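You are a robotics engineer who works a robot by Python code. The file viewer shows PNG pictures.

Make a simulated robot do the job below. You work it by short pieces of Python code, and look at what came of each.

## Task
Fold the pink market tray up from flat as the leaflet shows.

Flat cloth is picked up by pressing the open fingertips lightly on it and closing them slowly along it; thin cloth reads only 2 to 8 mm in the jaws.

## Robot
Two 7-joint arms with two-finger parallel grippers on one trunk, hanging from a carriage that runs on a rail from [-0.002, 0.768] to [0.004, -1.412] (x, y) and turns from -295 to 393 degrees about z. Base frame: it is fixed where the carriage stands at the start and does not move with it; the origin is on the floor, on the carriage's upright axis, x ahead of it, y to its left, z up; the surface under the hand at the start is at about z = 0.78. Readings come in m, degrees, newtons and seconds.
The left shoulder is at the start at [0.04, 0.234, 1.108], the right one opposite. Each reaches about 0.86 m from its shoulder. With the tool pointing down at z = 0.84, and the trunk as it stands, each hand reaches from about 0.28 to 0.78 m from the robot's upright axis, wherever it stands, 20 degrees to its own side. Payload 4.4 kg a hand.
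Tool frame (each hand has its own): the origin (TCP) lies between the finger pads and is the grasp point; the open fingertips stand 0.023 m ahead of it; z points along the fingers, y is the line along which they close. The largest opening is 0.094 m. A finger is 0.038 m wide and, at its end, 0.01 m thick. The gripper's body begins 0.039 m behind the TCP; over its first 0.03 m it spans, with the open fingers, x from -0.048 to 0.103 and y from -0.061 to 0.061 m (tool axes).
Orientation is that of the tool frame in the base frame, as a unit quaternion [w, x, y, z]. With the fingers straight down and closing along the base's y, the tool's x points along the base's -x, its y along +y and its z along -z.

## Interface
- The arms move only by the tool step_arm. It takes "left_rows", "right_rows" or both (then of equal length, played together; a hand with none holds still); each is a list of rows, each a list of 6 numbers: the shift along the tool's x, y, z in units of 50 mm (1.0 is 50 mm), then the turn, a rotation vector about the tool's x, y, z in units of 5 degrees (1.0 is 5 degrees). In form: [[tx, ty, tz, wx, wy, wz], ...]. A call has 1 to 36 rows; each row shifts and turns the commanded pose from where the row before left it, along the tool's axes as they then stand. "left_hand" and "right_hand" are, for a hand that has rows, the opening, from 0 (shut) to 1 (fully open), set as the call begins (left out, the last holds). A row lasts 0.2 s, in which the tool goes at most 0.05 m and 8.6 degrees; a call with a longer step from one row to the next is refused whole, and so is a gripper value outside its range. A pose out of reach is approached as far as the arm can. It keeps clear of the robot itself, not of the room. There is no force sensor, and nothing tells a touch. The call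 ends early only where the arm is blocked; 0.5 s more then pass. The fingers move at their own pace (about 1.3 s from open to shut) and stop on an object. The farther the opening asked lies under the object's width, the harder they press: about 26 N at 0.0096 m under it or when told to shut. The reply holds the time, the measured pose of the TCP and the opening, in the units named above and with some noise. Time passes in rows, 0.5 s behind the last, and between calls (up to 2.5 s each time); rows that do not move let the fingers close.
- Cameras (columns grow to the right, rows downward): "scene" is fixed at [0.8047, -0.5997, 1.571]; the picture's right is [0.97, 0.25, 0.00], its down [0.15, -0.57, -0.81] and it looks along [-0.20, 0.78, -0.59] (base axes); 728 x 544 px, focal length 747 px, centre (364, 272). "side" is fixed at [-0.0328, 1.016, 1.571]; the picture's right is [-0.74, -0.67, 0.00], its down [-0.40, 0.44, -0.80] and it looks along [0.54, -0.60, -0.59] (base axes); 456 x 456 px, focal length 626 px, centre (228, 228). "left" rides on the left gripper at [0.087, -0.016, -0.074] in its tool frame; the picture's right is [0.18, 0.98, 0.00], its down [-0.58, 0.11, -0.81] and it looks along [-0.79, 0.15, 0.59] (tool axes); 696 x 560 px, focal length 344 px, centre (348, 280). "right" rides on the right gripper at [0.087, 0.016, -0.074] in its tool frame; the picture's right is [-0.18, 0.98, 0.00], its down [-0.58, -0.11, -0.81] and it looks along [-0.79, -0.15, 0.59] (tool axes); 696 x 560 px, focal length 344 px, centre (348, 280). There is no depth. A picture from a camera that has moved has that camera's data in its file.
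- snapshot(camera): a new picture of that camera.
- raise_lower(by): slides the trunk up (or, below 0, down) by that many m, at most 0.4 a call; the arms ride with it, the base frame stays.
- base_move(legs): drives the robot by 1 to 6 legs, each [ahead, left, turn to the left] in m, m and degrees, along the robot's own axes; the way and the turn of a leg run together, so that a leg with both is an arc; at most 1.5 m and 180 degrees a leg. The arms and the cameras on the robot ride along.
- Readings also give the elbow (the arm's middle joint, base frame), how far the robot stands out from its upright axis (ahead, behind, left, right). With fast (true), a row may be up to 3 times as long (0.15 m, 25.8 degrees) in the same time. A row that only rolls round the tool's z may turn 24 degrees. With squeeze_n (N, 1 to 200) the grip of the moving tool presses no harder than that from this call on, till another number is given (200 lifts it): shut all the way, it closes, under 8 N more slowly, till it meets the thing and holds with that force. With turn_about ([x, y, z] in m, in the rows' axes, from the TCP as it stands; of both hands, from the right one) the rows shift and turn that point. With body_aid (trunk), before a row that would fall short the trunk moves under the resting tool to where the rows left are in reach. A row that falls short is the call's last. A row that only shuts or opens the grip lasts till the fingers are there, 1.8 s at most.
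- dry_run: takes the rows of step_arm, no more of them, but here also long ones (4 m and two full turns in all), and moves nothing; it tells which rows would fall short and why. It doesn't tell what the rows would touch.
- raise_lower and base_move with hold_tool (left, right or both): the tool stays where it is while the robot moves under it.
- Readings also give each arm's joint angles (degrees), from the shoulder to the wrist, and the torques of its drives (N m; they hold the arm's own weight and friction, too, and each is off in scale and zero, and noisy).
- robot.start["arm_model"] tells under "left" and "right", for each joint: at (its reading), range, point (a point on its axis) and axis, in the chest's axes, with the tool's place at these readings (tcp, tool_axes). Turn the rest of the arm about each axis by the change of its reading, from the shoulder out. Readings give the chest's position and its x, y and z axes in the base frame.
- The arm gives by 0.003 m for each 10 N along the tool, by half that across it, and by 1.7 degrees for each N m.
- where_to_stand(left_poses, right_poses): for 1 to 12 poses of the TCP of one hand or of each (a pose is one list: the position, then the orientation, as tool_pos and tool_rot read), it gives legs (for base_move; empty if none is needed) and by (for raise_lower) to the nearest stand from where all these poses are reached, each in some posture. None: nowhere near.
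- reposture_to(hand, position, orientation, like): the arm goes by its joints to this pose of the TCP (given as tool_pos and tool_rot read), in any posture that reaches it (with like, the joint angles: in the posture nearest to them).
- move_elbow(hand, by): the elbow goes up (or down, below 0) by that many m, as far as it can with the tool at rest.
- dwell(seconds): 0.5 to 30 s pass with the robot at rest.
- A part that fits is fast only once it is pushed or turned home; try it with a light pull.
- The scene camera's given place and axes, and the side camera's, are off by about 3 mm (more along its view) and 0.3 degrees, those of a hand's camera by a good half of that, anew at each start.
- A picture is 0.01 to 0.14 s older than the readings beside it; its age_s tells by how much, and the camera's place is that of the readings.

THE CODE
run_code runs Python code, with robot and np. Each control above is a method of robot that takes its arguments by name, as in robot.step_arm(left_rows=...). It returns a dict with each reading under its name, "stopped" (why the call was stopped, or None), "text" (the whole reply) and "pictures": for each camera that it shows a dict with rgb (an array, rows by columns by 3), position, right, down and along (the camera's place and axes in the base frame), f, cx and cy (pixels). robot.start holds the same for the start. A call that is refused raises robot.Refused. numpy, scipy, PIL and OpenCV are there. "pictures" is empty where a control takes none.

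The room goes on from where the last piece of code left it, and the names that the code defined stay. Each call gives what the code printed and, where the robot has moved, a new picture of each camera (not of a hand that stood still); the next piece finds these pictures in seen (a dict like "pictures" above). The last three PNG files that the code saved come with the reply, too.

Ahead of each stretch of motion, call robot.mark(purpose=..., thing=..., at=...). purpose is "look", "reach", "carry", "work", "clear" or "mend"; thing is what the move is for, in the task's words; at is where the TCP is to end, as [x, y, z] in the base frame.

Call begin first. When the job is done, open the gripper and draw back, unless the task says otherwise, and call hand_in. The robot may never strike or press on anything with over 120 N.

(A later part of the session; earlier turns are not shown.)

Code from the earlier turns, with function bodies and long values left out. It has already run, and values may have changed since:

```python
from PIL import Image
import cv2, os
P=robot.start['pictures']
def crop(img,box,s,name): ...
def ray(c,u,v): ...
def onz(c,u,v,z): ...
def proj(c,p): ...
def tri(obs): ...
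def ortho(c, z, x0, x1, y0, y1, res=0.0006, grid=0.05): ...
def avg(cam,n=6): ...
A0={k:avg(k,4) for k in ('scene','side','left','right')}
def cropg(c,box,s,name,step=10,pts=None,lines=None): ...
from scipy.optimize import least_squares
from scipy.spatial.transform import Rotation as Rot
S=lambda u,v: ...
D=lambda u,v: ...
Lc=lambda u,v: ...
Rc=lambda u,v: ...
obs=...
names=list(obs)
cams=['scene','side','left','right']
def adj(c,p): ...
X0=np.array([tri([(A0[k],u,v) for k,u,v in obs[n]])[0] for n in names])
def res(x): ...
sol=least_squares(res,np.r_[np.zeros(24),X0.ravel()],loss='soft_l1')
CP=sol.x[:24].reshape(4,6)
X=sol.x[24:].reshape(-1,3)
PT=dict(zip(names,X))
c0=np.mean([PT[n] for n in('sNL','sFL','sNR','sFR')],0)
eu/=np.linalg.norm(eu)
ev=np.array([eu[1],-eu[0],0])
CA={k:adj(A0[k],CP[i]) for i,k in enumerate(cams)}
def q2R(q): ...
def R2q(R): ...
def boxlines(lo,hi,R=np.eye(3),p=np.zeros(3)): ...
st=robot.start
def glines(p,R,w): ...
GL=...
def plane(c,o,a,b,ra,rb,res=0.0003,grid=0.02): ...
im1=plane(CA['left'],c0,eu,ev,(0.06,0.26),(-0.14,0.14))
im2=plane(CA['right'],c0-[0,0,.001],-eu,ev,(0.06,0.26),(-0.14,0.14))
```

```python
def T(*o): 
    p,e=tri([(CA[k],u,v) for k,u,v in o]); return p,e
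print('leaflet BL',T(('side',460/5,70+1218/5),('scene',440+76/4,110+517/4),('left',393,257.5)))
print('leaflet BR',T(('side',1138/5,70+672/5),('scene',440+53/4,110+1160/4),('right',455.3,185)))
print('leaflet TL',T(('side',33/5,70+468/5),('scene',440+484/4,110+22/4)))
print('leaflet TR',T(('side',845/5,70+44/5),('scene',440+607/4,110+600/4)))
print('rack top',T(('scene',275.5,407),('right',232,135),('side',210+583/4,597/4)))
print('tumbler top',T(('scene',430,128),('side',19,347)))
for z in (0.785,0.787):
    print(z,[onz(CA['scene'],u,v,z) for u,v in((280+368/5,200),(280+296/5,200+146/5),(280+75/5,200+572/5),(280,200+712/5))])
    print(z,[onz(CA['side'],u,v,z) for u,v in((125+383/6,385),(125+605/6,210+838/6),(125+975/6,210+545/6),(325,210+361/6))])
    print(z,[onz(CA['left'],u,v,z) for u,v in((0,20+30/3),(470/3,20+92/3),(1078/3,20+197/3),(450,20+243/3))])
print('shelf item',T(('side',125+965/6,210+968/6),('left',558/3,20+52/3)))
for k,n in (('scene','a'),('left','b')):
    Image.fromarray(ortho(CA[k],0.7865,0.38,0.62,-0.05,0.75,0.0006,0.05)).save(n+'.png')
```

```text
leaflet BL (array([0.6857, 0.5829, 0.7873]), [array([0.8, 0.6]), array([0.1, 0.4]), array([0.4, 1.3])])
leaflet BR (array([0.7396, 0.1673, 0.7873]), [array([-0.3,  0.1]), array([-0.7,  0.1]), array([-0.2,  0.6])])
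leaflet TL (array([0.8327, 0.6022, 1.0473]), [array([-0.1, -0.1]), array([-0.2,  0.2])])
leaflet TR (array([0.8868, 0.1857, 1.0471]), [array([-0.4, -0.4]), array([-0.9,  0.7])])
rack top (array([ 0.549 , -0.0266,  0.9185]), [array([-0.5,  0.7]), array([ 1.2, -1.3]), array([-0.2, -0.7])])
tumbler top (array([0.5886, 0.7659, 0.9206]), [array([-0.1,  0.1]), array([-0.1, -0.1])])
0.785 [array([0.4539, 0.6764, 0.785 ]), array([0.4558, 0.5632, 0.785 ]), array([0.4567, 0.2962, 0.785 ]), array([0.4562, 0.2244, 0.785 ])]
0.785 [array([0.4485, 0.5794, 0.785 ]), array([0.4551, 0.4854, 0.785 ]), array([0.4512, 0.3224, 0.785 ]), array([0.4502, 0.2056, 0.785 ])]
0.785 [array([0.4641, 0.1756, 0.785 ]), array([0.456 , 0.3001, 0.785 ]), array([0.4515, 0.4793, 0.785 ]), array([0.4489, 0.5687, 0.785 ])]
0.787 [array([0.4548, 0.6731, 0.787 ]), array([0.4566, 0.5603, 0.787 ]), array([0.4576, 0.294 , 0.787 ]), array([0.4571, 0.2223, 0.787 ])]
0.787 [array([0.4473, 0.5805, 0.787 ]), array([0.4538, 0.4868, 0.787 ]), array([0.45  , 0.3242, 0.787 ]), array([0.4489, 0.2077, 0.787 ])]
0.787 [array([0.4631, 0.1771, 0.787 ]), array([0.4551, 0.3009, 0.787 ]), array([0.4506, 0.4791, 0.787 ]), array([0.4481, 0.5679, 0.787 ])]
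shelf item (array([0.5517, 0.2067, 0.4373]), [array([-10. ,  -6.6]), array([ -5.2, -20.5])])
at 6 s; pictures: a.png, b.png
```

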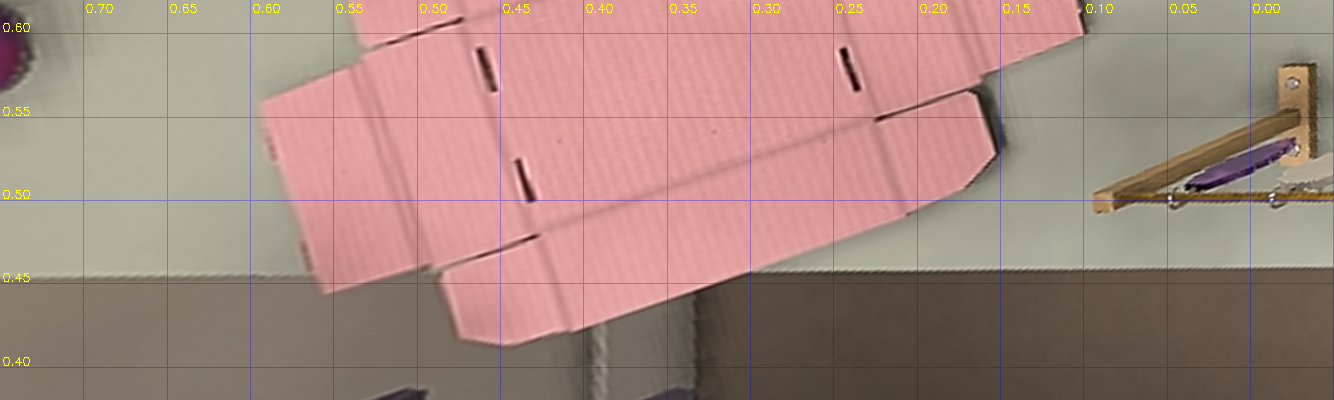

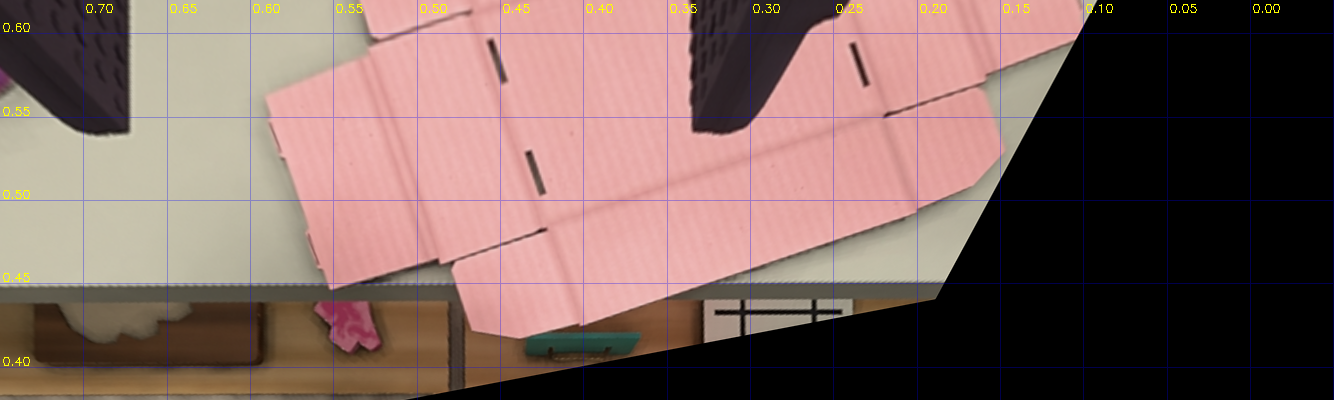

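```python
cropg(CA['scene'],(250,370,470,500),6,'a.png',10)
cropg(CA['right'],(200,0,470,200),5,'b.png',10)
cropg(CA['side'],(10,255,230,400),6,'c.png',10)
```

```text
at 6 s; pictures: a.png, b.png, c.png
```

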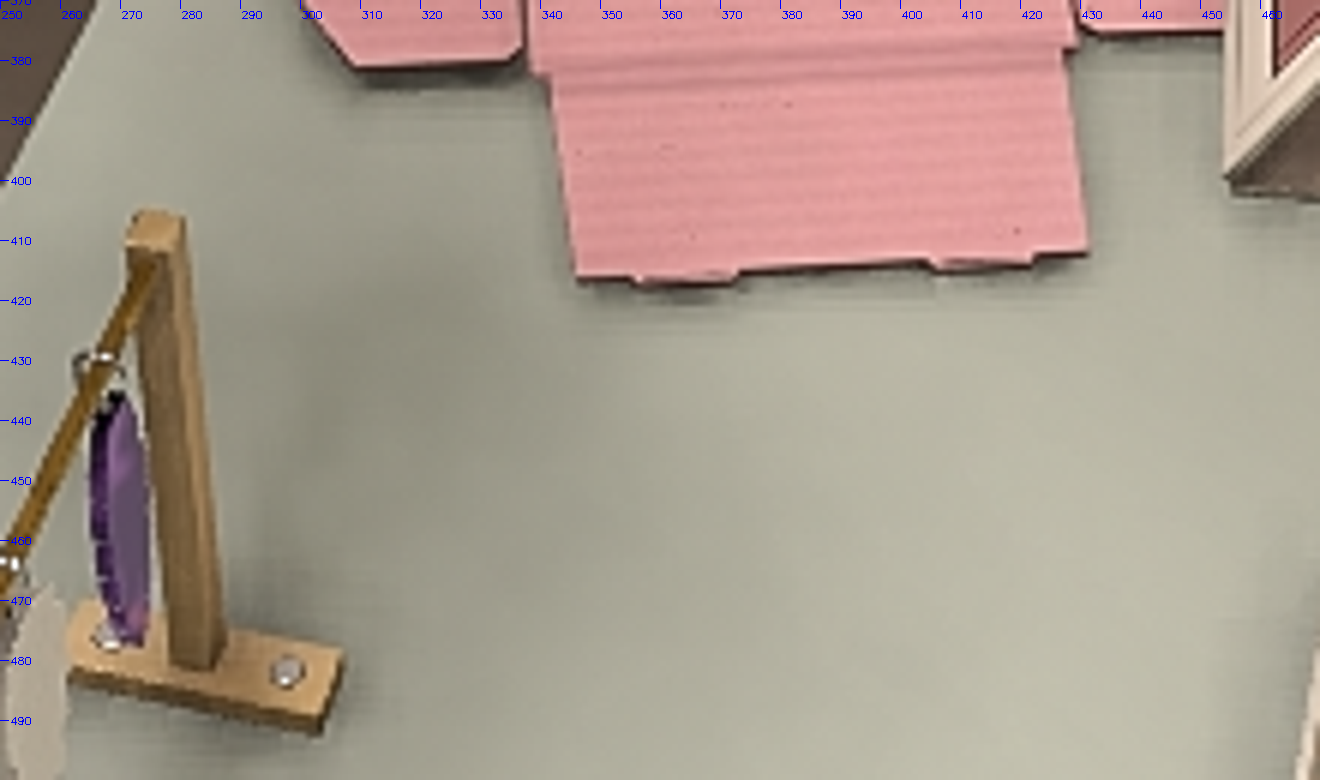

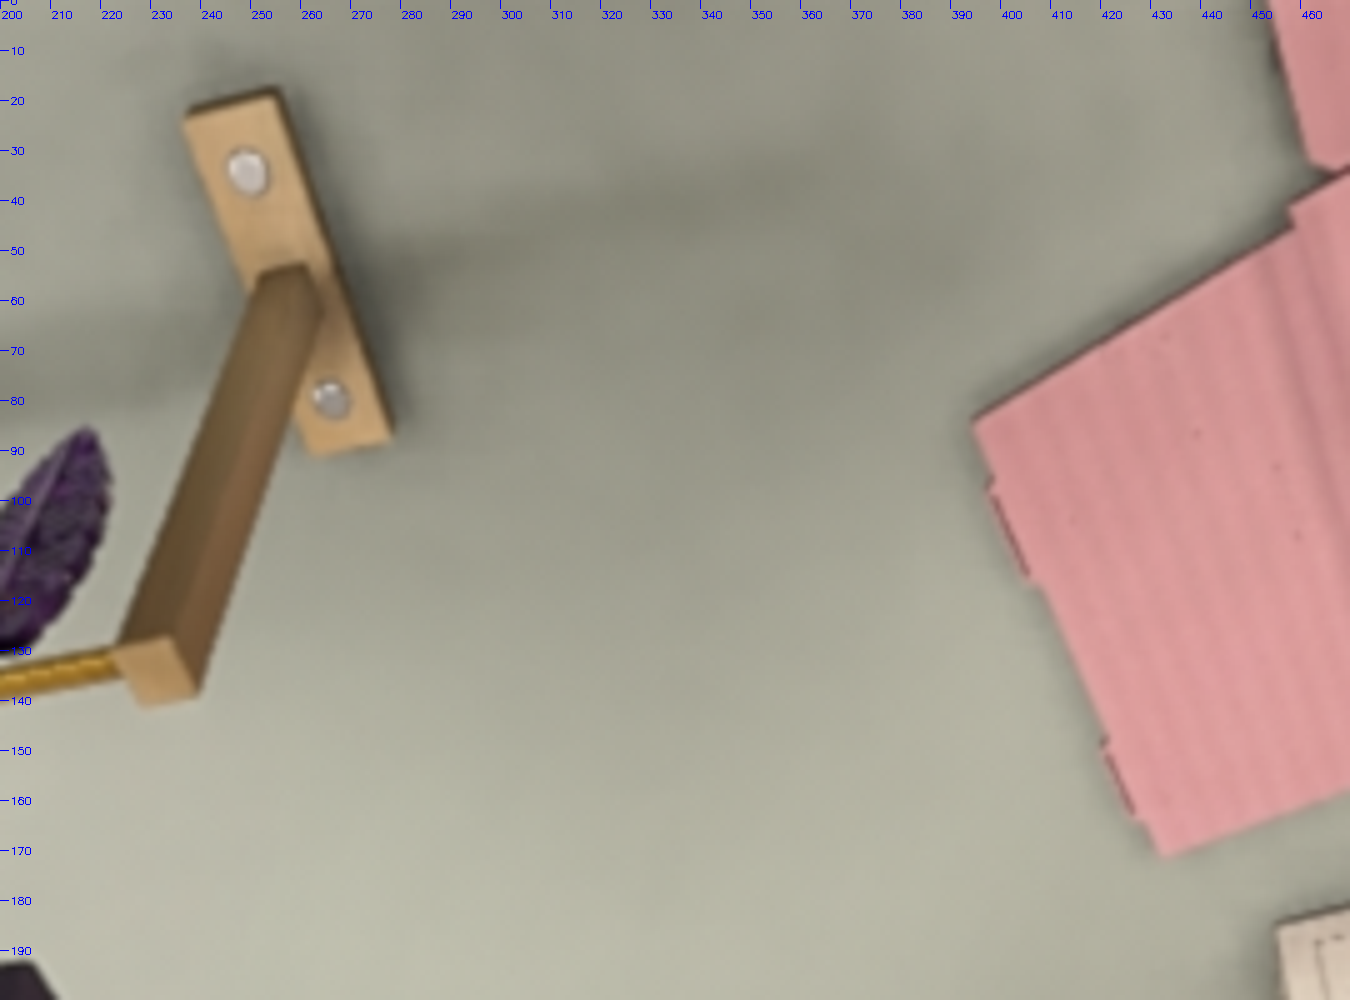

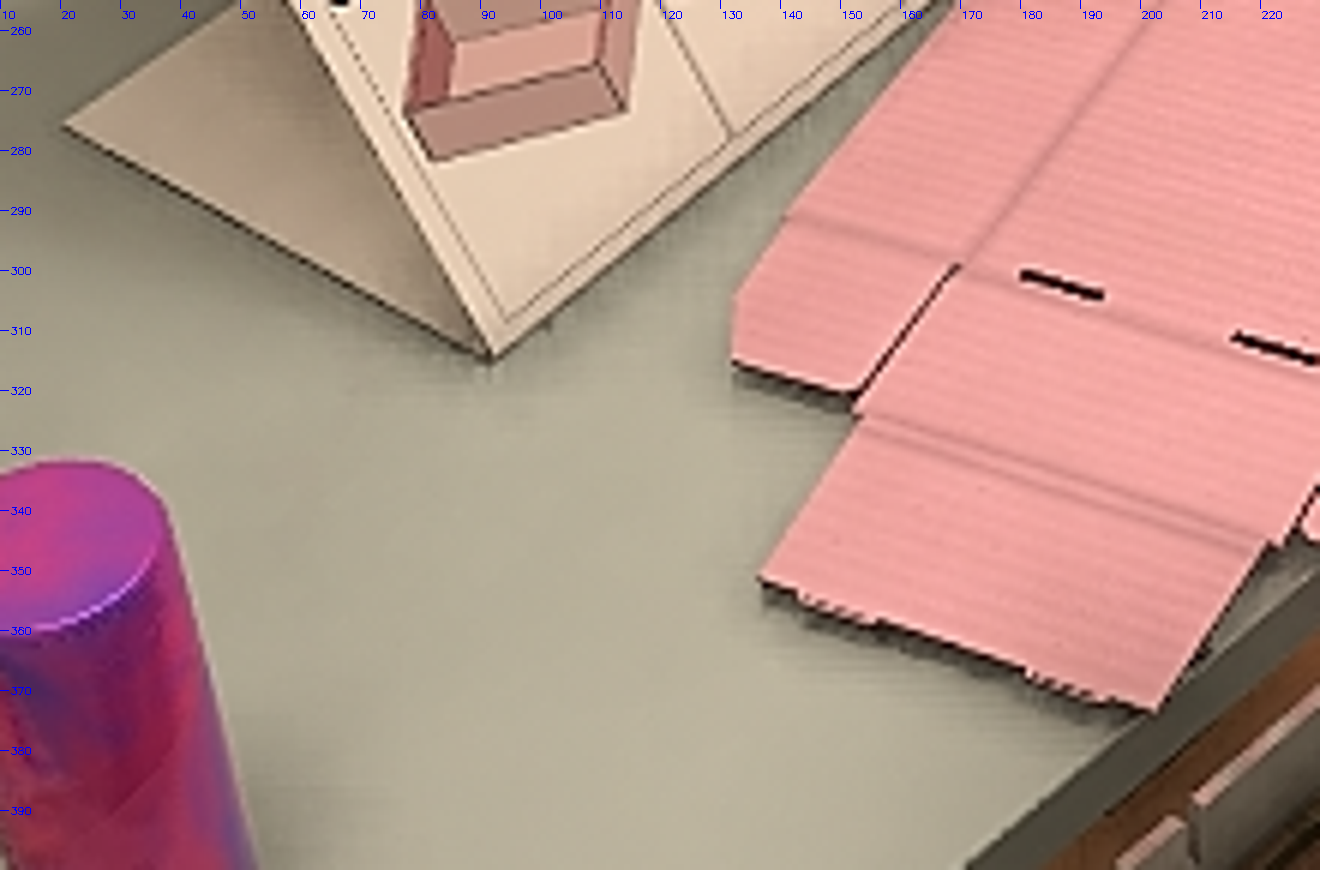

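```python
s6=lambda u,v:('scene',250+u/6,370+v/6); r5=lambda u,v:('right',200+u/5,v/5)
a=T(s6(346,652),r5(393,438));b=T(s6(322,712),r5(312,457));c=T(s6(287,670),r5(331,399));d=T(s6(108,636),r5(249,172))
print(a,b,c,d,sep='\n')
for z in (0.779,0.782,0.785): print(z,proj(CA['scene'],[b[0][0],b[0][1],z]),(250+322/6,370+737/6))
AM=robot.start['arm_model']
def fk(hand,q):
    m=AM[hand];R=np.eye(3);t=np.zeros(3);pts=[]
    for i in range(7):
        p=np.array(m['point'][i]);ax=np.array(m['axis'][i]);ax/=np.linalg.norm(ax)
        pts.append(R@p+t)
        Ri=Rot.from_rotvec(ax*np.radians(q[i]-m['at'][i])).as_matrix()
        t=t+R@(p-Ri@p);R=R@Ri
    return R@np.array(m['tcp'])+t,R@np.array(m['tool_axes']).T,np.array(pts)
def jac(hand,q):
    p,R,_=fk(hand,q);J=np.zeros((6,7))
    for i in range(7):
        qq=np.array(q,float);qq[i]+=0.01;p2,R2,_=fk(hand,qq)
        J[:3,i]=(p2-p)/np.radians(.01);J[3:,i]=Rot.from_matrix(R2@R.T).as_rotvec()/np.radians(.01)
    return J
print(fk('left',st['left_joint angles']),fk('right',st['right_joint angles']))
help(robot.step_arm)
```

```text
(array([ 0.5797, -0.018 ,  0.7865]), [array([-1. ,  0.4]), array([0.9, 1. ])])
(array([ 0.5798, -0.0353,  0.7878]), [array([-1.1,  0.5]), array([1.1, 1.2])])
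(array([ 0.5694, -0.0271,  0.7884]), [array([-1. ,  0.4]), array([1. , 1.1])])
(array([ 0.5294, -0.0275,  0.7878]), [array([-0.7,  0.2]), array([0.8, 0.9])])
0.779 [302.838  493.5174] (303.6666666666667, 492.8333333333333)
0.782 [302.7298 492.03  ] (303.6666666666667, 492.8333333333333)
0.785 [302.6211 490.5369] (303.6666666666667, 492.8333333333333)
(array([ 0.3912,  0.4572, -0.0596]), array([[-1.    , -0.0002, -0.0007],
       [-0.0002,  1.    , -0.0002],
       [ 0.0007, -0.0002, -1.    ]]), array([[0.04  , 0.1614, 0.    ],
       [0.04  , 0.2343, 0.    ],
       [0.0464, 0.3418, 0.0322],
       [0.0925, 0.5899, 0.1099],
       [0.1984, 0.565 , 0.1137],
       [0.3913, 0.4572, 0.1024],
       [0.3913, 0.4572, 0.0474]])) (array([ 0.5136,  0.0658, -0.0274]), array([[-1.    ,  0.0016, -0.0002],
       [ 0.0016,  1.    ,  0.0005],
       [ 0.0002,  0.0005, -1.    ]]), array([[ 0.04  , -0.1614,  0.    ],
       [ 0.04  , -0.2344,  0.    ],
       [ 0.1506, -0.2441,  0.0173],
       [ 0.4104, -0.2363,  0.0634],
       [ 0.4638, -0.1451,  0.0888],
       [ 0.5136,  0.0657,  0.1346],
       [ 0.5136,  0.0657,  0.0796]]))
Help on function call in module __main__:

call(**given)
at 6 s; pictures: none, as the robot has not moved
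```

```python
from scipy.spatial.transform import Slerp
from scipy.interpolate import PchipInterpolator
X_,Y_,Z_=np.eye(3)
def rot(ax,deg): return Rot.from_rotvec(np.array(ax,float)/np.linalg.norm(ax)*np.radians(deg)).as_matrix()
RD=np.diag([-1.,1,-1])
last=robot.start; LOG=[]
def meas(h,r=None):
    r=r or last; return np.array(r[h+'_tool_pos']),q2R(r[h+'_tool_rot'])
CMD={h:meas(h) for h in('left','right')}
def show(r):
    print('t',r['time'],'stopped',r['stopped'])
    for h in('left','right'):
        p,R=meas(h,r);e=Rot.from_matrix(R@CMD[h][1].T).as_rotvec()
        print(h,p,'err mm',np.round((p-CMD[h][0])*1000,1),'rot err',np.round(np.degrees(e),1),'w',r[h+'_gripper_width'],'q',r[h+'_joint angles'],'elbow',r[h+'_elbow'])
        print('    tau',r[h+'_joint torques'])
robot.mark(purpose='reach',thing='near long wall of the pink market tray',at=[0.42,0.40,0.79])
last=robot.base_move(legs=[[0,0.35,0]],hold_tool='both')
print(last['text']);show(last)
```

```text
time: 13.4
left_tool_pos: [0.3919, 0.4494, 1.0487]
left_tool_rot: [0.0, 0.002, 1.0, 0.0]
left_gripper_width: 0.0941
left_joint angles: [-54.3, 146.8, 67.7, 123.6, 114.6, -73.7, 81.0]
left_joint torques: [14.39, 2.57, 9.32, -2.13, 0.07, 0.24, -0.12]
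left_elbow: [0.3161, 0.7593, 1.2861]
right_tool_pos: [0.5124, 0.0583, 1.081]
right_tool_rot: [0.0, 0.003, 1.0, 0.0]
right_gripper_width: 0.0939
right_joint angles: [96.2, 51.0, -76.3, 100.7, -82.5, 107.3, -128.6]
right_joint torques: [17.72, 0.16, 7.99, 1.18, 0.12, 0.02, 0.0]
right_elbow: [0.292, -0.1574, 1.1429]
trunk travel left (down, up): [-0.324, 0.446]
robot x, y, heading: [-0.0026, 0.3487, -0.5]
stands out: [0.569, 0.094, 0.49, 0.583]
chest position: [-0.0015, 0.3455, 1.1068]
chest axes: [[1.0, -0.0043, 0.0], [0.0043, 1.0, -0.0003], [0.0, 0.0003, 1.0]]
t 13.4 stopped None
left [0.3919 0.4494 1.0487] err mm [ 0.8 -8.   0. ] rot err [-0.1  0.  -0.3] w 0.0941 q [-54.3, 146.8, 67.7, 123.6, 114.6, -73.7, 81.0] elbow [0.3161, 0.7593, 1.2861]
    tau [14.39, 2.57, 9.32, -2.13, 0.07, 0.24, -0.12]
right [0.5124 0.0583 1.081 ] err mm [-1.  -8.6  0.1] rot err [-0.1  0.  -0.2] w 0.0939 q [96.2, 51.0, -76.3, 100.7, -82.5, 107.3, -128.6] elbow [0.292, -0.1574, 1.1429]
    tau [17.72, 0.16, 7.99, 1.18, 0.12, 0.02, 0.0]
at 13 s; pictures: scene, right, left, side
```

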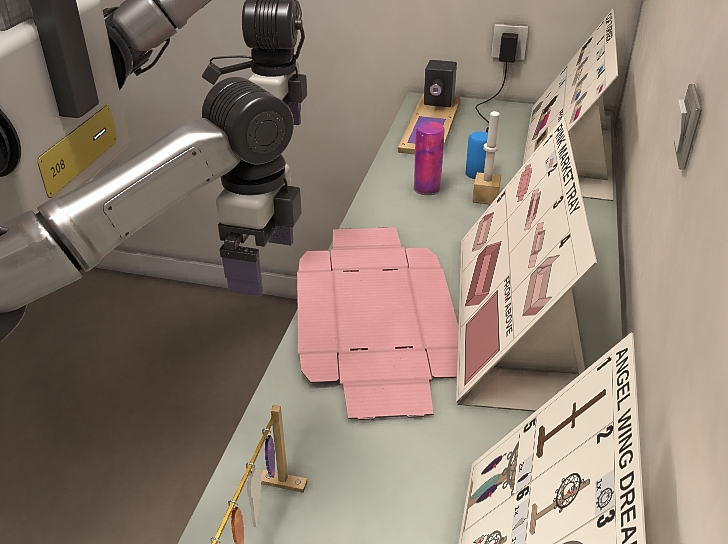

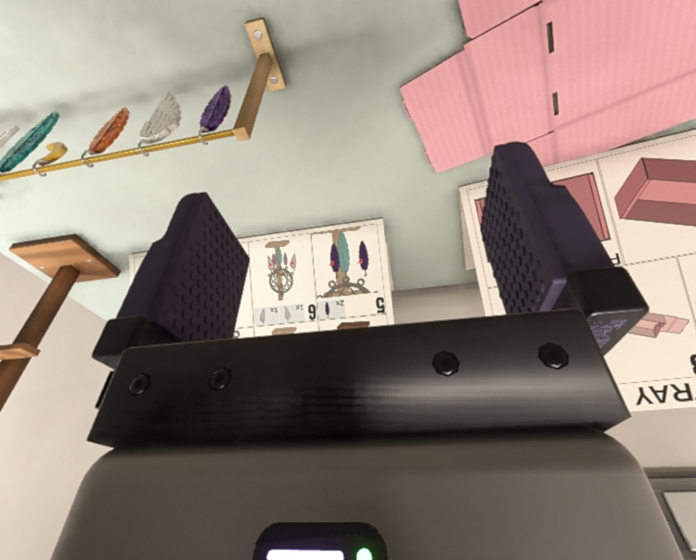

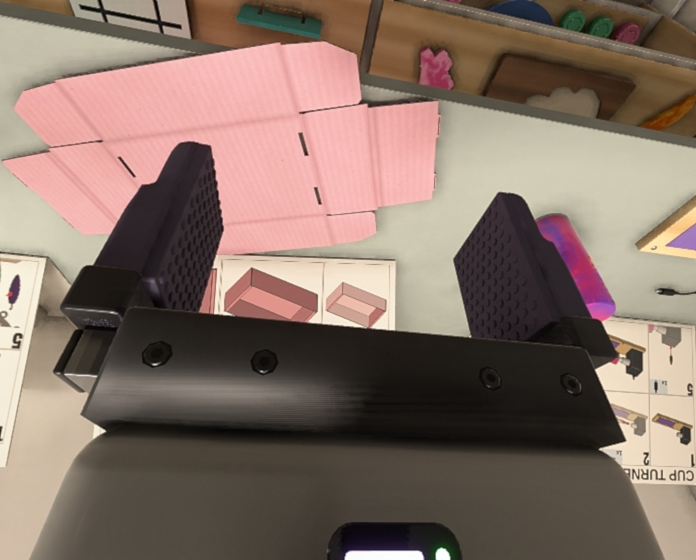

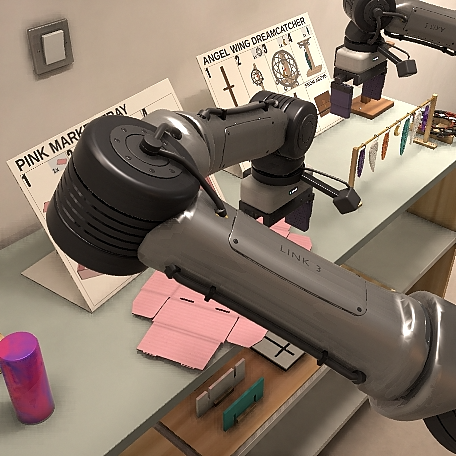

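```python
def lk(a,b,uv,win=15):
    g=lambda im:cv2.resize(cv2.cvtColor(np.ascontiguousarray(im),cv2.COLOR_RGB2GRAY),None,fx=2,fy=2,interpolation=cv2.INTER_CUBIC)
    p=(np.array(uv,np.float32)*2-0.5).reshape(-1,1,2)
    q,s,e=cv2.calcOpticalFlowPyrLK(g(a),g(b),p,None,winSize=(2*win+1,2*win+1),maxLevel=2)
    return (q.reshape(-1,2)+0.5)/2
obs0={}
for n in names:
    obs0[n]=[]
    for k,u,v in obs[n]:
        if k=='scene': obs0[n].append((k,u,v))
        elif not(n=='cNR' and k=='right'):
            q=lk(A0[k]['rgb'],P[k]['rgb'],[(u,v)],9)[0];obs0[n].append((k,*q))
    print(n,[(o[0],round(o[1]-p[1],1),round(o[2]-p[2],1)) for o,p in zip(obs0[n],obs[n])])
obs0['rk1']=[s6(287,670),r5(331,399)];obs0['rk2']=[s6(108,636),r5(249,172)];obs0['rk3']=[s6(322,712),r5(312,457)]
def BA(obs,C):
    names=list(obs);X0=np.array([tri([(C[k],u,v) for k,u,v in obs[n]])[0] for n in names])
    def res(x):
        cp=x[:24].reshape(4,6);X=x[24:].reshape(-1,3);cs={k:adj(C[k],cp[i]) for i,k in enumerate(cams)};r=[]
        for n,p in zip(names,X):
            for k,u,v in obs[n]: r+=list((proj(cs[k],p)-[u,v])/0.4)
        for i,k in enumerate(cams):
            s=1 if i<2 else 0.6
            r+=list(cp[i,:3]/(0.003*s))+list(cp[i,3:]/(np.radians(0.3)*s))
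        return np.array(r)
    sol=least_squares(res,np.r_[np.zeros(24),X0.ravel()],loss='soft_l1')
    return sol.x[:24].reshape(4,6),dict(zip(names,sol.x[24:].reshape(-1,3))),np.sqrt(np.mean(sol.fun**2))
CP,PT,e=BA(obs0,P);print(CP,e)
c0=np.mean([PT[n] for n in('sNL','sFL','sNR','sFR')],0)
eu=(PT['sNL']+PT['sFL']-PT['sNR']-PT['sFR']);eu[2]=0;eu/=np.linalg.norm(eu);ev=np.array([eu[1],-eu[0],0])
print(c0,np.degrees(np.arctan2(ev[1],ev[0])))
for n in PT: print(n,PT[n],np.round(1000*np.array([(PT[n]-c0)@ev,(PT[n]-c0)@eu,(PT[n]-c0)[2]]),1))
Image.fromarray(np.hstack([np.array(Image.fromarray(c['rgb']).crop((400,320,500,430)).resize((600,660),Image.BICUBIC)) for c in (P['scene'],seen['scene'])])).save('a.png')
```

```text
sNL [('scene', 0.0, 0.0), ('side', np.float32(-1.2), np.float32(0.1)), ('left', np.float32(1.0), np.float32(0.5))]
sFL [('scene', 0.0, 0.0), ('side', np.float32(-1.0), np.float32(0.0)), ('left', np.float32(0.2), np.float32(-1.0))]
sNR [('scene', 0.0, 0.0), ('left', np.float32(-0.9), np.float32(-2.0)), ('right', np.float32(0.9), np.float32(-6.7))]
sFR [('scene', 0.0, 0.0), ('right', np.float32(1.0), np.float32(3.5))]
iNL [('scene', 0.0, 0.0), ('side', np.float32(-0.4), np.float32(0.8)), ('left', np.float32(0.8), np.float32(-0.3))]
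iFL [('scene', 0.0, 0.0), ('side', np.float32(0.3), np.float32(0.7)), ('left', np.float32(0.2), np.float32(-1.0))]
iNR [('scene', 0.0, 0.0), ('right', np.float32(-0.0), np.float32(-2.3))]
iFR [('scene', 0.0, 0.0), ('left', np.float32(-1.7), np.float32(-0.3)), ('right', np.float32(0.0), np.float32(-1.0))]
cNL [('scene', 0.0, 0.0), ('side', np.float32(-0.0), np.float32(0.5)), ('left', np.float32(1.2), np.float32(-0.7))]
cFL [('scene', 0.0, 0.0), ('side', np.float32(0.1), np.float32(0.5)), ('left', np.float32(-0.2), np.float32(-0.5))]
cNR [('scene', 0.0, 0.0), ('side', np.float32(0.7), np.float32(0.0)), ('left', np.float32(-0.4), np.float32(-1.3))]
cFR [('scene', 0.0, 0.0), ('side', np.float32(0.8), np.float32(-0.1)), ('right', np.float32(0.5), np.float32(-1.5))]
wNL [('scene', 0.0, 0.0), ('side', np.float32(0.1), np.float32(0.2)), ('left', np.float32(1.6), np.float32(-1.1))]
wNR [('scene', 0.0, 0.0), ('side', np.float32(0.8), np.float32(-0.6)), ('left', np.float32(-0.3), np.float32(-1.9))]
wFL [('scene', 0.0, 0.0), ('side', np.float32(0.3), np.float32(0.1)), ('left', np.float32(1.7), np.float32(5.0))]
eNL1 [('scene', 0.0, 0.0), ('side', np.float32(0.2), np.float32(0.2)), ('left', np.float32(1.1), np.float32(-0.8))]
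eNL2 [('scene', 0.0, 0.0), ('side', np.float32(-0.3), np.float32(0.7)), ('left', np.float32(1.1), np.float32(-0.8))]
eNR1 [('scene', 0.0, 0.0), ('side', np.float32(0.8), np.float32(-0.7)), ('left', np.float32(-0.8), np.float32(-1.9))]
eNR2 [('scene', 0.0, 0.0), ('side', np.float32(0.7), np.float32(0.0)), ('left', np.float32(-1.2), np.float32(-2.6))]
eFL1 [('scene', 0.0, 0.0), ('side', np.float32(0.3), np.float32(0.2)), ('left', np.float32(48.8), np.float32(17.5))]
eFL2 [('scene', 0.0, 0.0), ('side', np.float32(-0.0), np.float32(0.1)), ('left', np.float32(0.1), np.float32(-1.0))]
[[-0.0026  0.      0.0007  0.0016 -0.0018  0.0022]
 [-0.0007 -0.0001  0.0009  0.0031 -0.0018  0.0018]
 [-0.0002 -0.0003 -0.0008 -0.0014  0.0044  0.0003]
 [ 0.0014  0.0003  0.0002  0.0002  0.     -0.0013]] 7.361148447143303
[0.5774 0.3441 0.7918] 18.207839448296642
sNL [0.5126 0.4304 0.7905] [-34.6 102.3  -1.4]
sFL [0.5781 0.4526 0.7901] [ 34.6 102.9  -1.7]
sNR [0.5748 0.2366 0.7894] [ -36.  -101.3   -2.4]
sFR [0.6441 0.2567 0.7973] [  36.  -103.8    5.5]
iNL [0.4439 0.5523 0.7885] [-61.8 239.5  -3.3]
iFL [0.5587 0.591  0.7874] [ 59.4 240.4  -4.4]
iNR [0.5959 0.0986 0.7885] [ -59.1 -238.9   -3.3]
iFR [0.7102 0.1373 0.7876] [  61.5 -238.    -4.2]
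cNL [0.4791 0.4238 0.7899] [-68.4 106.4  -1.9]
cFL [0.6086 0.4671 0.7889] [ 68.1 107.1  -2.9]
cNR [0.5458 0.2227 0.7898] [ -68.  -105.4   -2. ]
cFR [0.6757 0.266  0.7892] [  68.9 -104.9   -2.6]
wNL [0.4212 0.4045 0.7905] [-129.5  106.2   -1.3]
wNR [0.4887 0.2032 0.7893] [-128.3 -106.1   -2.5]
wFL [0.6667 0.4872 0.7875] [129.6 108.   -4.3]
eNL1 [0.4137 0.44   0.7908] [-125.5  142.3   -1.1]
eNL2 [0.4184 0.468  0.7911] [-112.4  167.4   -0.7]
eNR1 [0.5042 0.1697 0.7903] [-124.1 -142.7   -1.5]
eNR2 [0.5231 0.1517 0.7881] [-111.7 -165.8   -3.7]
eFL1 [0.6415 0.5612 0.8211] [128.7 186.2  29.3]
eFL2 [0.6307 0.5392 0.7872] [111.6 168.7  -4.6]
rk1 [ 0.5687 -0.0271  0.7901] [-124.3 -349.9   -1.7]
rk2 [ 0.5291 -0.0275  0.7895] [-162.  -337.9   -2.3]
rk3 [ 0.5789 -0.0353  0.7895] [-117.1 -360.8   -2.3]
at 13 s; pictures: a.png
```

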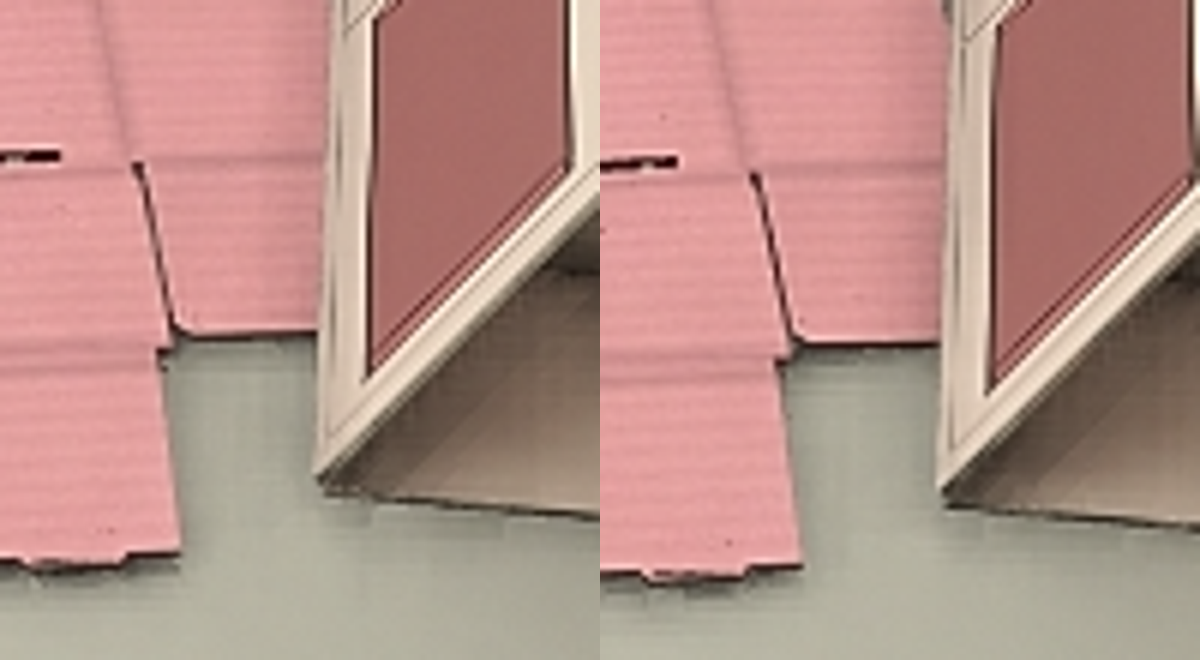

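```python
from scipy.ndimage import map_coordinates
mm=0.001
def frames(c,yaw,A={},roll=0,pitch=0):
    # each panel: origin, R (cols: outward, along hinge, inner normal)
    R0=rot(Z_,yaw)@rot(Y_,roll)@rot(X_,pitch);c=np.array(c,float);F={'B':(c,R0)}
    for s,sn in((-1,'N'),(1,'F')):
        th=np.radians(A.get(sn,0));out=R0@np.array([s*np.cos(th),0,np.sin(th)]);nn=R0@np.array([-s*np.sin(th),0,np.cos(th)]);al=R0@Y_
        o=c+R0@np.array([s*67*mm,0,0]);F[sn]=(o,np.c_[out,al,nn])
        for e,en in((1,'L'),(-1,'R')):
            ph=np.radians(A.get(sn+en,0))
            F[sn+en]=(o+al*e*104.5*mm,np.c_[e*al*np.cos(ph)+nn*np.sin(ph),out,-e*al*np.sin(ph)+nn*np.cos(ph)])
    for e,en in((1,'L'),(-1,'R')):
        o=c+R0@np.array([0,e*107.5*mm,0]);th=0
        for k,l in((en,64),('b'+en,6),('i'+en,61)):
            th+=np.radians(A.get(k,0));out=R0@np.array([0,e*np.cos(th),np.sin(th)]);nn=R0@np.array([0,-e*np.sin(th),np.cos(th)])
            F[k]=(o,np.c_[out,R0@X_,nn]);o=o+out*l*mm
    return F
POLY={'B':[(-67,-107.5),(67,-107.5),(67,107.5),(-67,107.5)],'w':[(0,-104.5),(62,-104.5),(62,104.5),(0,104.5)],
 'e':[(0,2.5),(58,2.5),(62.5,6),(62.5,44.5),(38,58),(0,59.5)],'E':[(0,-67.5),(64,-67.5),(64,67.5),(0,67.5)],'b':[(0,-64),(6,-64),(6,64),(0,64)],
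 'i':[(0,-64),(61,-61),(61,-47),(64,-46),(64,-24),(61,-23),(61,23),(64,24),(64,46),(61,47),(61,61),(0,64)]}
def ptype(k): return 'B' if k=='B' else 'w' if k in 'NF' else 'E' if k in 'LR' else k[0] if k[0] in 'bi' else 'e'
def pp(F,k,a,b,n=0): return F[k][0]+F[k][1]@np.array([a,b,n])*mm
def mlines(F,n=1.5):
    L=[]
    for k in F:
        pl=POLY[ptype(k)];L.append([pp(F,k,a,b,n) for a,b in pl+pl[:1]])
    for e in(1,-1):
        for s in(1,-1): L.append([pp(F,'B',s*a,e*b,1.5) for a,b in((22,99),(49,99),(49,103),(22,103),(22,99))])
    return L
def cam(k,pic=None):
    c=dict(pic or seen[k])
    if k in('scene','side'): return adj(c,CP[cams.index(k)])
    B=np.c_[c['right'],c['down'],c['along']];d=HC[k]
    return adj(c,np.r_[B@d[:3],B@d[3:]])
def toHC(CP):
    H={}
    for k in('left','right'):
        c=P[k];B=np.c_[c['right'],c['down'],c['along']];p=CP[cams.index(k)];H[k]=np.r_[B.T@p[:3],B.T@p[3:]]
    return H
o1={n:[o for o in obs0[n] if not((n,o[0]) in[('eFL1','left'),('wFL','left'),('sNR','right'),('sFR','right')])] for n in obs0}
o1={n:o for n,o in o1.items() if len(o)>1}
CP,PT,e=BA(o1,P);HC=toHC(CP);print(CP,e);print({n:round(p[2],4) for n,p in PT.items()})
def pinkness(rgb):
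    a=rgb.astype(float);return (a[...,0]-a[...,1])/(a[...,0]+a[...,1]+40)
def edgeobs(c,segs,rng=4,n=6):
    # segs: (p,q,inside point). returns (seg index, t, uv, normal) of the brightness edge of the pink face
    red=c['rgb'][...,0].astype(float)-0.6*c['rgb'][...,1];pk=pinkness(c['rgb']);out=[];H,W=red.shape
    for i,(p,q,ins) in enumerate(segs):
        if min((p-c['position'])@c['along'],(q-c['position'])@c['along'])<0.02: continue
        for t in np.linspace(.15,.85,max(2,int(np.linalg.norm(q-p)/0.012))):
            x=p+(q-p)*t;uv=proj(c,x);d=proj(c,x+(q-p)*.01)-uv;nn=np.array([d[1],-d[0]]);nn/=np.linalg.norm(nn)
            if (proj(c,x+(ins-x)*.02)-uv)@nn>0: nn=-nn
            if not(rng+3<uv[0]<W-rng-3 and rng+3<uv[1]<H-rng-3): continue
            s=np.arange(-rng-2,rng+2.01,.25);xy=uv+s[:,None]*nn-.5
            pr=map_coordinates(red,[xy[:,1],xy[:,0]],order=1);pq=map_coordinates(pk,[xy[:,1],xy[:,0]],order=1)
            if pq[0]<0.1 or pr[0]<80 or pq[-1]>0.07 or pr[-1]>pr[0]-35: continue
            g=-np.gradient(pr);j=np.argmax(g[4:-4])+4;w=np.clip(g[j-4:j+5],0,None)
            out.append((i,t,uv+nn*(s[j-4:j+5]@w/w.sum()),nn))
    return out
def flatsegs(F,keys=None):
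    S_=[]
    for k in F:
        if keys is not None and k not in keys: continue
        t=ptype(k);E={'w':[((62,-104),(62,104))],'e':[((62.5,6),(62.5,44.5)),((62.5,44.5),(38,58)),((38,58),(0,59.5))],'i':[((0,-64),(61,-61)),((0,64),(61,61)),((61,-22),(61,22)),((61,-60),(61,-48)),((61,60),(61,48))]}.get(t,[])
        for a,b in E: S_.append((pp(F,k,*a,1.5),pp(F,k,*b,1.5),pp(F,k,25,25 if t=='e' else 0,1.5)))
    return S_
def fit(C,x0,mk,segf=flatsegs,rngs=(6,3,2),sig=None):
    x=np.array(x0,float)
    for rg in rngs:
        O=[(c,edgeobs(c,segf(mk(x)),rg)) for c in C]
        def res(x):
            sg=segf(mk(x));r=[(proj(c,sg[i][0]+(sg[i][1]-sg[i][0])*t)-uv)@nn for c,o in O for i,t,uv,nn in o]
            return np.r_[r,(x-np.array(x0))/np.array(sig)*.5] if sig is not None else np.array(r)
        s=least_squares(res,x,loss='soft_l1',f_scale=.5,x_scale='jac');x=s.x
    return x,[len(o) for c,o in O],float(np.median(abs(s.fun)))
mk4=lambda x:frames(x[:3],x[3])
print('t0',fit([cam(k,P[k]) for k in cams],[0.5775,0.3445,0.788,18.3],mk4))
xb,n_,e=fit([cam(k) for k in cams],[0.581,0.343,0.788,19],mk4);print('now',xb,n_,e)
for k in cams: print(k,fit([cam(k)],xb[[0,1,3]],lambda x:frames([x[0],x[1],xb[2]],x[2])),fit([cam(k)],xb,mk4)[0])
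cropg(cam('scene'),(280,200,480,430),4,'a.png',lines=mlines(mk4(xb)))
cropg(cam('left'),(0,20,450,260),2.5,'b.png',20,lines=mlines(mk4(xb)))
def rows_from(start,poses):
    p,R=start;rows=[]
    for p2,R2 in poses:
        rows.append([float(a) for a in np.r_[R.T@(p2-p)/0.05,np.degrees(Rot.from_matrix(R.T@R2).as_rotvec())/5]]);p,R=p2,R2
    return rows
def path(start,wps,n=None,v=0.03,w=6.0,ease=True):
    # smooth path through waypoints; v: m per row, w: deg per row
    ps=np.array([start[0]]+[a[0] for a in wps]);Rs=Rot.from_matrix([start[1]]+[a[1] for a in wps])
    d=[max(np.linalg.norm(ps[i+1]-ps[i])/(wps[i][2] if len(wps[i])>2 else v),np.degrees((Rs[i].inv()*Rs[i+1]).magnitude())/w,1e-3) for i in range(len(wps))]
    t=np.r_[0,np.cumsum(d)];n=n or int(np.ceil(t[-1]+(1.5 if ease else 0)))
    sp=np.ones(n)
    if ease and n>3: sp[0]=sp[-1]=.4;sp[1]=sp[-2]=.85
    tt=np.clip(np.cumsum(sp)/sp.sum()*t[-1],0,t[-1])
    pi=PchipInterpolator(t,ps) if len(wps)>1 else (lambda s:ps[0]+(ps[1]-ps[0])*s/t[-1]);sl=Slerp(t,Rs)
    return [(pi(s),sl(s).as_matrix()) for s in tt]
CMD={h:meas(h) for h in('left','right')}
Fb=mk4(xb);evb=Fb['B'][1][:,0];eub=Fb['B'][1][:,1]
RH=np.c_[eub,Z_,evb]
gp=pp(Fb,'B',-129+20-23,105,0)
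pre=gp-evb*0.055+Z_*0.012
pl=path(CMD['left'],[(np.array([0.37,0.44,0.93]),Slerp([0,1],Rot.from_matrix([CMD['left'][1],RH]))(0.55).as_matrix()),(pre,RH)],v=.035,w=7)
print(len(pl),gp,pre)
r=robot.dry_run(left_rows=rows_from(CMD['left'],pl+[(gp,RH)]));print(r['text'])
```

```text
[[-0.0017  0.0001  0.      0.0009  0.0014 -0.0005]
 [ 0.0001  0.0004  0.0006  0.0037 -0.0025  0.001 ]
 [-0.0002 -0.0001 -0.0008 -0.0002  0.0023  0.    ]
 [ 0.0007 -0.0001  0.0006 -0.0007 -0.0009  0.001 ]] 0.6287359062787361
{'sNL': np.float64(0.7899), 'sFL': np.float64(0.7896), 'sNR': np.float64(0.7894), 'iNL': np.float64(0.7881), 'iFL': np.float64(0.787), 'iNR': np.float64(0.788), 'iFR': np.float64(0.7872), 'cNL': np.float64(0.7895), 'cFL': np.float64(0.7884), 'cNR': np.float64(0.7896), 'cFR': np.float64(0.7878), 'wNL': np.float64(0.7902), 'wNR': np.float64(0.7891), 'wFL': np.float64(0.7859), 'eNL1': np.float64(0.7904), 'eNL2': np.float64(0.7907), 'eNR1': np.float64(0.7901), 'eNR2': np.float64(0.7879), 'eFL1': np.float64(0.7867), 'eFL2': np.float64(0.7866), 'rk1': np.float64(0.7904), 'rk2': np.float64(0.7901), 'rk3': np.float64(0.7898)}
t0 (array([ 0.5783,  0.3451,  0.7867, 18.3526]), [87, 67, 75, 25], 0.3713137885513783)
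now [ 0.5825  0.3419  0.7887 18.6482] [88, 41, 77, 28] 0.5661962025790892
scene (array([ 0.5819,  0.3411, 18.7139]), [90], 0.32205976348970655) [ 0.5824  0.3393  0.7904 18.7253]
side (array([ 0.5828,  0.3418, 18.5915]), [41], 0.3950088591330418) [ 0.586   0.3386  0.7839 18.5003]
left (array([ 0.5824,  0.3428, 18.515 ]), [76], 0.4264766114560174) [ 0.5832  0.3433  0.7865 18.4377]
right (array([ 0.5829,  0.3414, 19.0383]), [27], 0.20843251861013284) [ 0.5883  0.3427  0.7831 18.3341]
18 [0.4238 0.3992 0.7887] [0.3717 0.3816 0.8007]
left hand would fall short: row 3, 4, 5, 6, 7, 8, 9, 10, 11, 12, 13, 14, 15, 16, 17, 18, 19 (row 3: joint 1, 2 at its end (1 is at the shoulder); short by 0.011 m and 6.0 degrees; another posture of the arm reaches the last pose; with body_aid the robot looks for a place from which the rows are in reach)
at 16 s; pictures: scene, side, a.png, b.png
```

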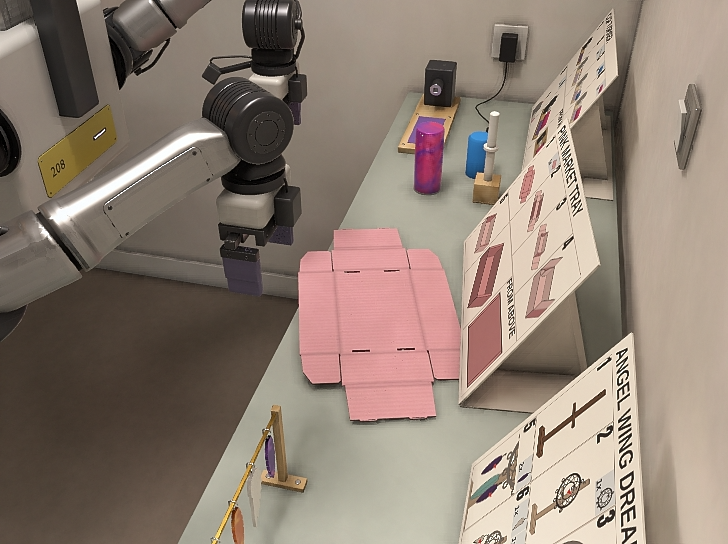

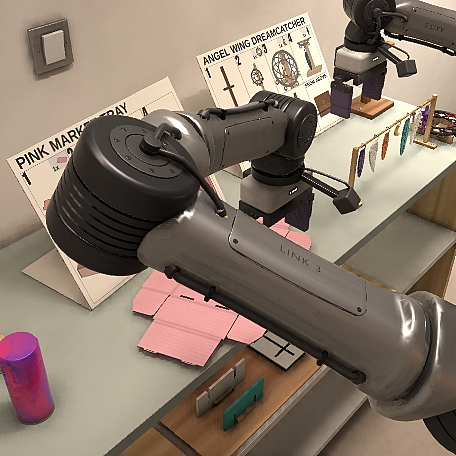

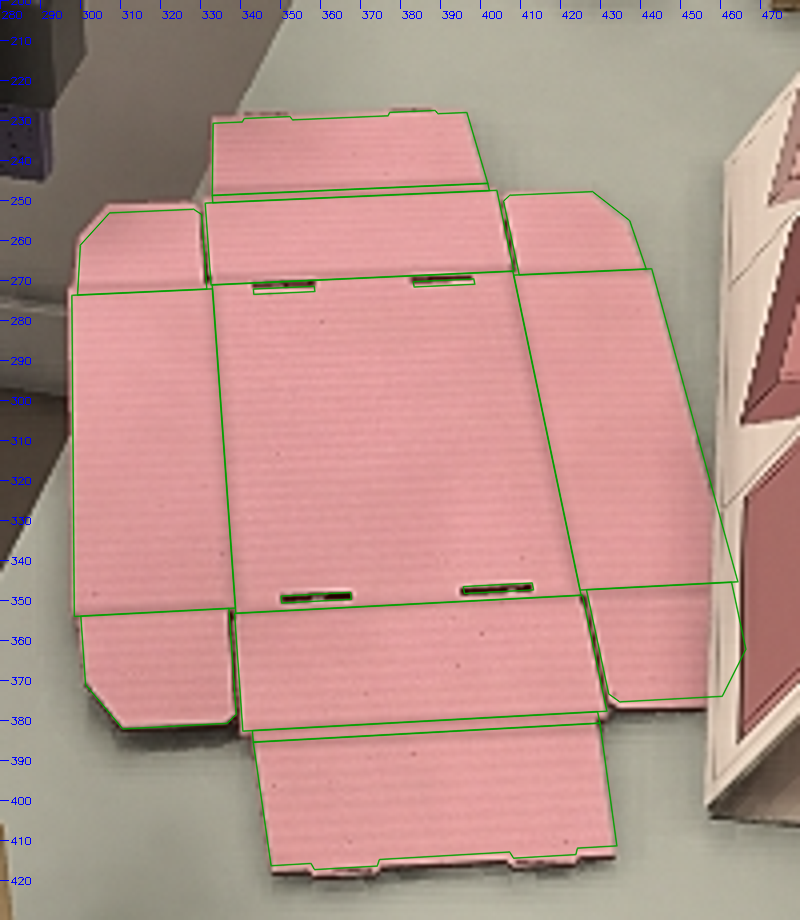

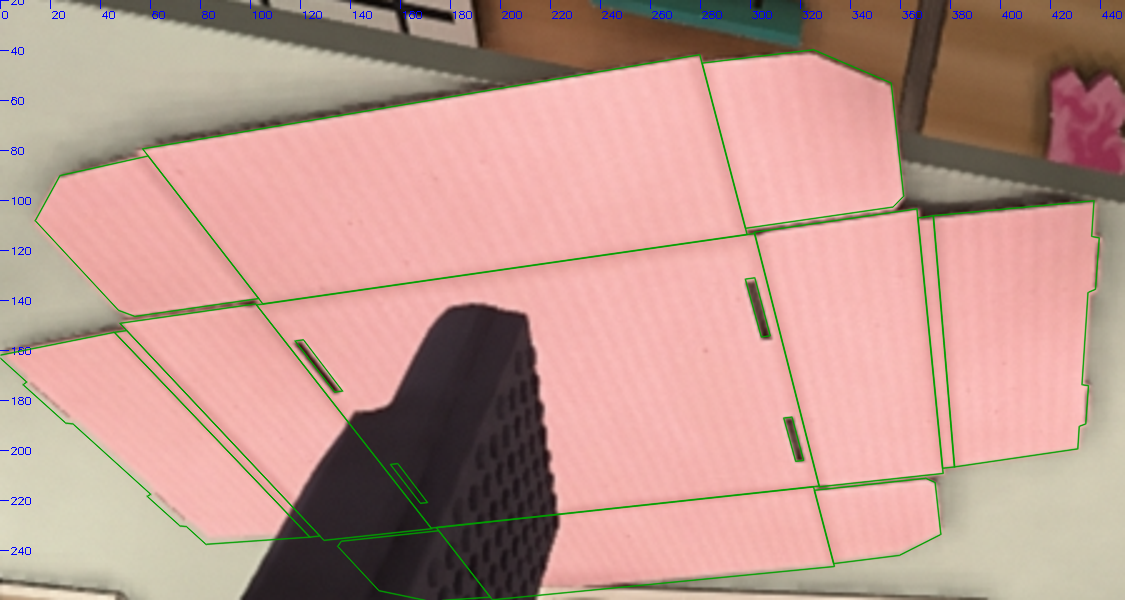

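```python
def chest(r=None):
    r=r or last;return np.array(r['chest position']),np.array(r['chest axes']).T
def fkw(h,q):
    c,Rc_=chest();p,R,pts=fk(h,q);return c+Rc_@p,Rc_@R,c+pts@Rc_.T
def ik(h,p,R,q0,wq=0.002,mid=0.0):
    lim=np.array(AM[h]['range']);q0=np.clip(np.array(q0,float),lim[:,0]+.01,lim[:,1]-.01)
    def res(q):
        pq,Rq,_=fkw(h,q);m=(q-lim.mean(1))/(np.diff(lim)[:,0]/2)
        return np.r_[(pq-p)*1000,np.degrees(Rot.from_matrix(Rq@R.T).as_rotvec())*3,wq*(q-q0),mid*m**3]
    s=least_squares(res,q0,bounds=(lim[:,0],lim[:,1]),max_nfev=60);return s.x,np.linalg.norm(s.fun[:6])
rng_=np.random.default_rng(0);lim=np.array(AM['left']['range']);sols=[]
for i in range(14):
    q,e=ik('left',pre,RH,rng_.uniform(lim[:,0],lim[:,1]),wq=0.0002,mid=.3)
    if e<.5: print(np.round(q),round(e,2),fkw('left',q)[2][3])
print('now',last['left_joint angles'])
# postures at the later poses
cT=np.array([0.515,0.35,0.787])
for name,p,R in(('dragged',cT+[-.132,.105,0],np.c_[Y_,Z_,X_]),('up',cT+[-.067,.105,.065],np.c_[Y_,X_,-Z_]),('over',cT+[-.035,.105,.056],rot(Y_,30)@np.c_[Y_,X_,-Z_]),('far',cT+[.082,.075,.023],np.c_[Y_,X_,-Z_])):
    q,e=ik('left',p,R,[10,70,20,100,90,-60,0],wq=.0002,mid=.3);print(name,np.round(q),round(e,2),fkw('left',q)[2][3])
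```

```text
[-19. -10. -37. 114. -98. -50. -18.] 0.01 [-0.0581  0.498   0.753 ]
[ -3.   6. -54. 114. -84. -75. -18.] 0.0 [0.0352 0.5917 0.7311]
now [-54.3, 146.8, 67.7, 123.6, 114.6, -73.7, 81.0]
dragged [-16.  13. -34. 124. -72. -39. -21.] 0.0 [-0.0387  0.6495  0.7458]
up [ 72.  35. -83. 114.  75. -92. -12.] 0.01 [0.3501 0.767  1.0083]
over [ 80.  27. -96.  87. 108. -94. -30.] 0.01 [0.3823 0.7216 1.0462]
far [ 76.  20. -89.  75.  78. -83. -34.] 0.0 [0.3917 0.6756 1.0171]
at 16 s; pictures: none, as the robot has not moved
```

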